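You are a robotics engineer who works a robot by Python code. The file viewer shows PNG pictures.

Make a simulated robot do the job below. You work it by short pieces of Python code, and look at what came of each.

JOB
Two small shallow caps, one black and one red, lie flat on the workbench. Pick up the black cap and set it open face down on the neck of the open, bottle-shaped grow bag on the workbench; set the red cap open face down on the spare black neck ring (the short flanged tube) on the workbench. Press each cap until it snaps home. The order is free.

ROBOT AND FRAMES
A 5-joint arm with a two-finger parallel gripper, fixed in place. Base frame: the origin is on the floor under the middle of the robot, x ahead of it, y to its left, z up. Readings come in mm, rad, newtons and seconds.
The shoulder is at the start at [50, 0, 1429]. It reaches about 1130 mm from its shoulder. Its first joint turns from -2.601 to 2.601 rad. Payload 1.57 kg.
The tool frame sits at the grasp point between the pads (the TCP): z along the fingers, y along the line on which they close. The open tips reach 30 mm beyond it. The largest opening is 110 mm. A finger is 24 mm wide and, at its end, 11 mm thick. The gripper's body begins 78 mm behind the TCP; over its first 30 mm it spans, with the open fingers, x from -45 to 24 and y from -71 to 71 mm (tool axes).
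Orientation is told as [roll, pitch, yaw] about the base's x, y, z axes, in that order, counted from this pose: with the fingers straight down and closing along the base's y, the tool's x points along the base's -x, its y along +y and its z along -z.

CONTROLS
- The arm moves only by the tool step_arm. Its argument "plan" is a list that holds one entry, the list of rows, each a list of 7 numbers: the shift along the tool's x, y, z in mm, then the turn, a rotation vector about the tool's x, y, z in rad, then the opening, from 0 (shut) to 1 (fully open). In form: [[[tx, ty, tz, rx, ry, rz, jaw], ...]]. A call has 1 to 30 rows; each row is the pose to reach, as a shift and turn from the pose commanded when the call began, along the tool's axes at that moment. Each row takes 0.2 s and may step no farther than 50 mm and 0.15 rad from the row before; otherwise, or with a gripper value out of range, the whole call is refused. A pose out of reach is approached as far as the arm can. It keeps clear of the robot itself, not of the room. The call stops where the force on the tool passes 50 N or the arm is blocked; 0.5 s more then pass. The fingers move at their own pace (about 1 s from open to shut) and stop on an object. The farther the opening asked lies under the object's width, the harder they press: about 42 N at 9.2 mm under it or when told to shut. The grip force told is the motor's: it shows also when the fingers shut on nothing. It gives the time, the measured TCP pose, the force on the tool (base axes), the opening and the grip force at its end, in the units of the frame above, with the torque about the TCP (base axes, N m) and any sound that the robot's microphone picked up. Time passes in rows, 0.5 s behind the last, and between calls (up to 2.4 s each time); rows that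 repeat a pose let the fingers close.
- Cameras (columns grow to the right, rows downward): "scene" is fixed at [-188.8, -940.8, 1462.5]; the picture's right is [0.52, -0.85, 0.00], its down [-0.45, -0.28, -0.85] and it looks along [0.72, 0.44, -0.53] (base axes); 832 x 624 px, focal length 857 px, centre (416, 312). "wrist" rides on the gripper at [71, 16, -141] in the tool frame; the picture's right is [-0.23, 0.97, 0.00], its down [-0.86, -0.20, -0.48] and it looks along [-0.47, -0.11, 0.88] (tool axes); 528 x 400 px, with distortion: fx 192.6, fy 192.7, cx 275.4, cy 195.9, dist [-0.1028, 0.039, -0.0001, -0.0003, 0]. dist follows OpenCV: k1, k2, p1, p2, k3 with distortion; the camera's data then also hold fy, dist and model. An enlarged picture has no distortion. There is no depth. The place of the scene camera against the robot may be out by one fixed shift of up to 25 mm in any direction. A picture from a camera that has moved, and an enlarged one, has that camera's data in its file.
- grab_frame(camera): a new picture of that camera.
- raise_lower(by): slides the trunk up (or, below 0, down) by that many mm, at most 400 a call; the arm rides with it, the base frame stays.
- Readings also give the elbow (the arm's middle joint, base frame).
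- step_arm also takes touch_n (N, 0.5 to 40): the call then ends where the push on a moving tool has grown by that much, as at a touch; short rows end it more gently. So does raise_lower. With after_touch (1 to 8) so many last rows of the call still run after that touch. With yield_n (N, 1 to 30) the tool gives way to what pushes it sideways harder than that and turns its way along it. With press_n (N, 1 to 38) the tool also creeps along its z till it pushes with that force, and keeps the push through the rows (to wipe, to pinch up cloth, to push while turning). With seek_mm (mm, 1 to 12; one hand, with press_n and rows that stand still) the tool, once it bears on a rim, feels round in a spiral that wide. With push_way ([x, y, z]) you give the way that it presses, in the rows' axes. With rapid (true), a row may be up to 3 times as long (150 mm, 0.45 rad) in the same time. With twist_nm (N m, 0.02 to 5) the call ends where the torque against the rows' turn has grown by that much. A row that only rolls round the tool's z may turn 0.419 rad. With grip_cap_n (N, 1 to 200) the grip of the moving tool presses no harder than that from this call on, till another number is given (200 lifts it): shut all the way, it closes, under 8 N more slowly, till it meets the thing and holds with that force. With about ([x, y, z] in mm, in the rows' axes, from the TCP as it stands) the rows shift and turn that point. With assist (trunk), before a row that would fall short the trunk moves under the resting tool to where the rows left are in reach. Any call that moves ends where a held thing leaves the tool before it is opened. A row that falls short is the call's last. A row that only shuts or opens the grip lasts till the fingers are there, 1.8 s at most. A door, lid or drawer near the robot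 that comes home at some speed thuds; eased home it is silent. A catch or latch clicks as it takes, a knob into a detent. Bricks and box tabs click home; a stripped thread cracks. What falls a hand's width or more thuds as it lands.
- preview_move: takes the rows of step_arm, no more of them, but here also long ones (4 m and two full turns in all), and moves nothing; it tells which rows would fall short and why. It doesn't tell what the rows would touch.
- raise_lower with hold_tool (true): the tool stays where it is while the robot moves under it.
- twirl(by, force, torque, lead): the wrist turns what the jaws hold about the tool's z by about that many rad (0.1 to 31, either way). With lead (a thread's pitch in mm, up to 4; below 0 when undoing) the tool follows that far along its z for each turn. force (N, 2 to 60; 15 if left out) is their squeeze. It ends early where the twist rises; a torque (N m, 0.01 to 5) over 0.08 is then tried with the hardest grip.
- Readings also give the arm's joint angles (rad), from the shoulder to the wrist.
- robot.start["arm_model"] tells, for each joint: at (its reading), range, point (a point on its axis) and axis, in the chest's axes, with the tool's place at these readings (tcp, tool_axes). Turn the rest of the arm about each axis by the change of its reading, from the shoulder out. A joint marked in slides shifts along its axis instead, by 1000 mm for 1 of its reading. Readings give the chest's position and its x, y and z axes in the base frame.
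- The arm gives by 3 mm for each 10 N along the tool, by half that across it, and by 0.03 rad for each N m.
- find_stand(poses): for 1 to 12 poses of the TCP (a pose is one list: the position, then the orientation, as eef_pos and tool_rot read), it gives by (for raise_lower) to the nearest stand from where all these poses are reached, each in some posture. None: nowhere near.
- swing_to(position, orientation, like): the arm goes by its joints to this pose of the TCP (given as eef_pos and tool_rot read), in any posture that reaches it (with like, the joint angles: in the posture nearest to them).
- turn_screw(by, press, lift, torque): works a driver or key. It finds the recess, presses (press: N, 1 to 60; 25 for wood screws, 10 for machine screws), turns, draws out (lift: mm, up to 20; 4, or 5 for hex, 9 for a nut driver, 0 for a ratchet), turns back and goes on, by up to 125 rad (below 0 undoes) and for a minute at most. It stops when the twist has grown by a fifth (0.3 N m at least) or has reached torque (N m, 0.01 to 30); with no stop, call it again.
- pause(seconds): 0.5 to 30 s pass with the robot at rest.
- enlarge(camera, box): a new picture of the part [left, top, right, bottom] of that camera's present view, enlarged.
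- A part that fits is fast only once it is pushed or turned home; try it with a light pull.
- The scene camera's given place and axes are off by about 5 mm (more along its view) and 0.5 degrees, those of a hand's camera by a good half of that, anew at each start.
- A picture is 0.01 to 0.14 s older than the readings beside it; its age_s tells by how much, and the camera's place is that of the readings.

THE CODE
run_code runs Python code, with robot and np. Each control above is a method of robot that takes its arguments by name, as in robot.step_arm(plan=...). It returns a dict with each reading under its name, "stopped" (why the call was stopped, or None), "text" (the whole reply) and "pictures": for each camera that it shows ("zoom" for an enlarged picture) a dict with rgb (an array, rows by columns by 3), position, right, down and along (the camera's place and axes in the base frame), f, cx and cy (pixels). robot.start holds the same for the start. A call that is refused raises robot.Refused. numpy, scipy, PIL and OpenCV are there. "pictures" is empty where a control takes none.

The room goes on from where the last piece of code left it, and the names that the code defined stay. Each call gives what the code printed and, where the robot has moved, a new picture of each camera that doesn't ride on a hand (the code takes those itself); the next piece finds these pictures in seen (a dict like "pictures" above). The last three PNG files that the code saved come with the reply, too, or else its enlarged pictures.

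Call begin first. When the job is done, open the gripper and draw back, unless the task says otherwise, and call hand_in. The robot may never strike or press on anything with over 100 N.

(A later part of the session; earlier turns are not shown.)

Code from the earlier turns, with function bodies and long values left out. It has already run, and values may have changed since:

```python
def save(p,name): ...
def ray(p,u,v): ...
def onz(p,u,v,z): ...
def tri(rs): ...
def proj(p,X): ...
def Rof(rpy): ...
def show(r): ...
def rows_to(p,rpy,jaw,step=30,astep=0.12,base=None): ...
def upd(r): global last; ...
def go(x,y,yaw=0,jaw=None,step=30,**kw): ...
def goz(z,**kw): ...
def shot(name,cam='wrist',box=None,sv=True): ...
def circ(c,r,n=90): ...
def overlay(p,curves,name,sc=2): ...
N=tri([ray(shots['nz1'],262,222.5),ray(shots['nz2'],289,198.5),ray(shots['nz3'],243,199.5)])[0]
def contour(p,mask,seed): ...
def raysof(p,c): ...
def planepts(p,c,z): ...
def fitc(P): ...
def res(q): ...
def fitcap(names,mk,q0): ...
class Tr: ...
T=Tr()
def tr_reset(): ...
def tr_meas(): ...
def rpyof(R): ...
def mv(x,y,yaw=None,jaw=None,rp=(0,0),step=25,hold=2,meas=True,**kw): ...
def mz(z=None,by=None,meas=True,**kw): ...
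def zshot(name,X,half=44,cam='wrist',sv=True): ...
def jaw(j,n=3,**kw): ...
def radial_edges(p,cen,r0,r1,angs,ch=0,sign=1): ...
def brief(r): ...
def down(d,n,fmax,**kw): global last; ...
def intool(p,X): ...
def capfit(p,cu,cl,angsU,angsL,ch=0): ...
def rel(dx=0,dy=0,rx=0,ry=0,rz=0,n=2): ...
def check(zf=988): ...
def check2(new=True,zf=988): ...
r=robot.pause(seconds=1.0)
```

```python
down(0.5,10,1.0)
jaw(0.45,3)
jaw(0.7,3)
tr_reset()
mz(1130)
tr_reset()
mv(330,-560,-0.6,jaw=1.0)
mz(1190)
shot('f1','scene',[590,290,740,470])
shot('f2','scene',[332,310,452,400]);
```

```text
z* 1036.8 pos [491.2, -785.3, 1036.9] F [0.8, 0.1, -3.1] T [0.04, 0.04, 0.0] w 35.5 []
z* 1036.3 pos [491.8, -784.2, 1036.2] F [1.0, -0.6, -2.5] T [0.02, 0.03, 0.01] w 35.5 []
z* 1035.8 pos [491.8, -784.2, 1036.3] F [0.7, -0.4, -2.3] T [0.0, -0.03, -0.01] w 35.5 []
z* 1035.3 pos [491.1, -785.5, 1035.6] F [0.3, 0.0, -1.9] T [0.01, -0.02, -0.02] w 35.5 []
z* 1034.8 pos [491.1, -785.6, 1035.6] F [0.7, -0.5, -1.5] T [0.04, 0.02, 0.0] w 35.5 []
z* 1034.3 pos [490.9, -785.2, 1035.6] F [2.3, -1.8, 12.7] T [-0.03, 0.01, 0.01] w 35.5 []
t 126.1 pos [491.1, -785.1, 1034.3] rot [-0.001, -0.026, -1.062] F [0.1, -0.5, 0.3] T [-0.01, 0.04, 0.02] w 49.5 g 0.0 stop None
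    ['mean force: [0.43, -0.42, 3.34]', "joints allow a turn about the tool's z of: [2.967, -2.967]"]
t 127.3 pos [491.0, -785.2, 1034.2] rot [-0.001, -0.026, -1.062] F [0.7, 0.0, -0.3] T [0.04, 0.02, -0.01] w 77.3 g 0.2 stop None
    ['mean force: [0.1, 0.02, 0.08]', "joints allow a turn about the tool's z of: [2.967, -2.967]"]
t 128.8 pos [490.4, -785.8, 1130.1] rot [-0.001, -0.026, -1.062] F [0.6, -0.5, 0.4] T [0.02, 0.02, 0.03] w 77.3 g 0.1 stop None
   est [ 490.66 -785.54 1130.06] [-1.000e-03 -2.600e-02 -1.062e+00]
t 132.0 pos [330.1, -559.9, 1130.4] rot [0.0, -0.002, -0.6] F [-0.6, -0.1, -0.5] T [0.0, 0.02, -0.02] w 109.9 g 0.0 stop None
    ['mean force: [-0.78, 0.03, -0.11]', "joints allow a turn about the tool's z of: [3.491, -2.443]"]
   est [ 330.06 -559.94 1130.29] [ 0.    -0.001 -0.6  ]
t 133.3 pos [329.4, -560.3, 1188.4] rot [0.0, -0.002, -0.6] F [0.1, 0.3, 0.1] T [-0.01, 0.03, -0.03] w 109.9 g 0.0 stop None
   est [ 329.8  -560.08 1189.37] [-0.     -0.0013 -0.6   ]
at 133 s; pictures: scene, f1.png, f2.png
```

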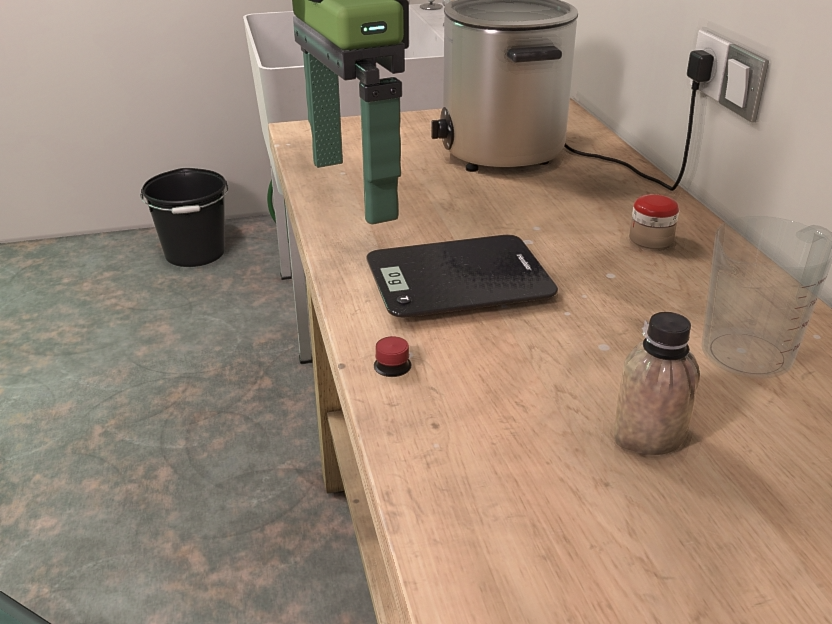

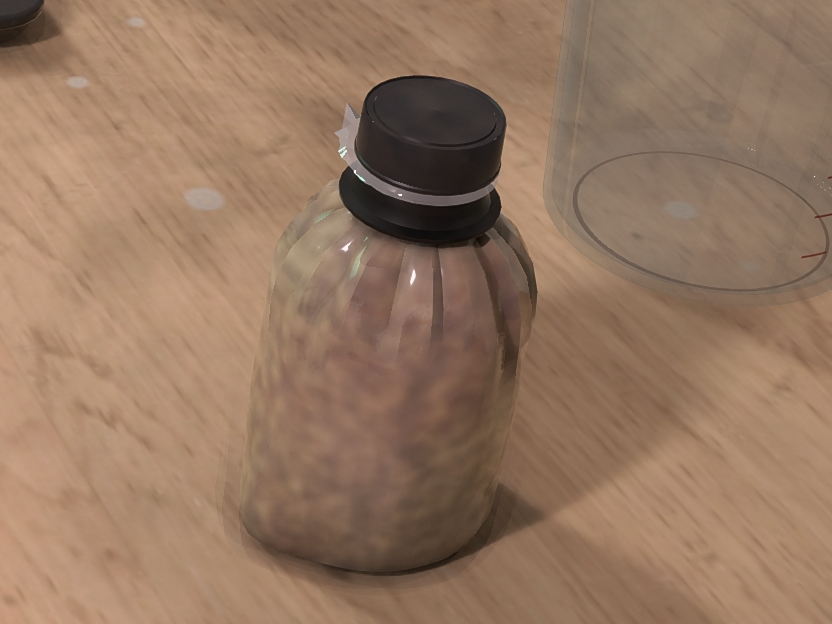

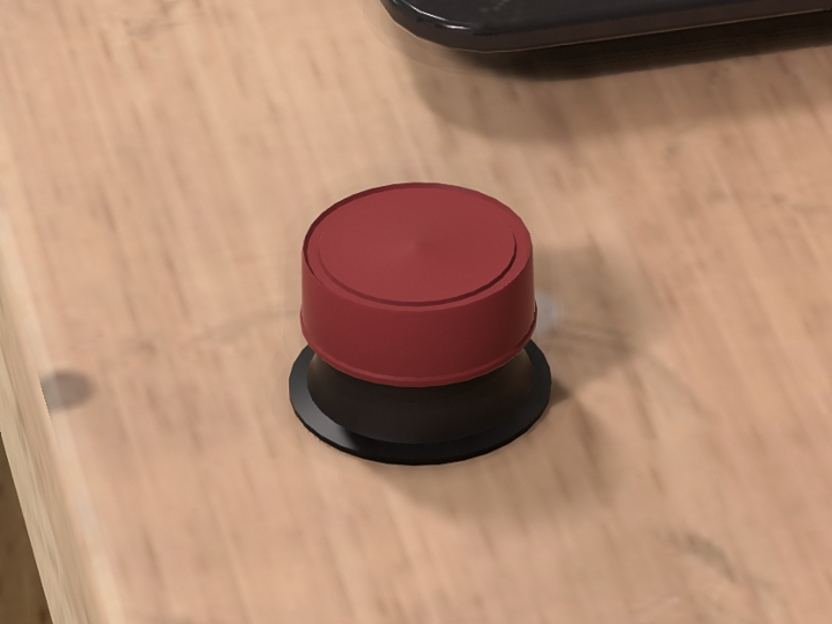

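Request:
hand_in()

```text
Handed in.
```

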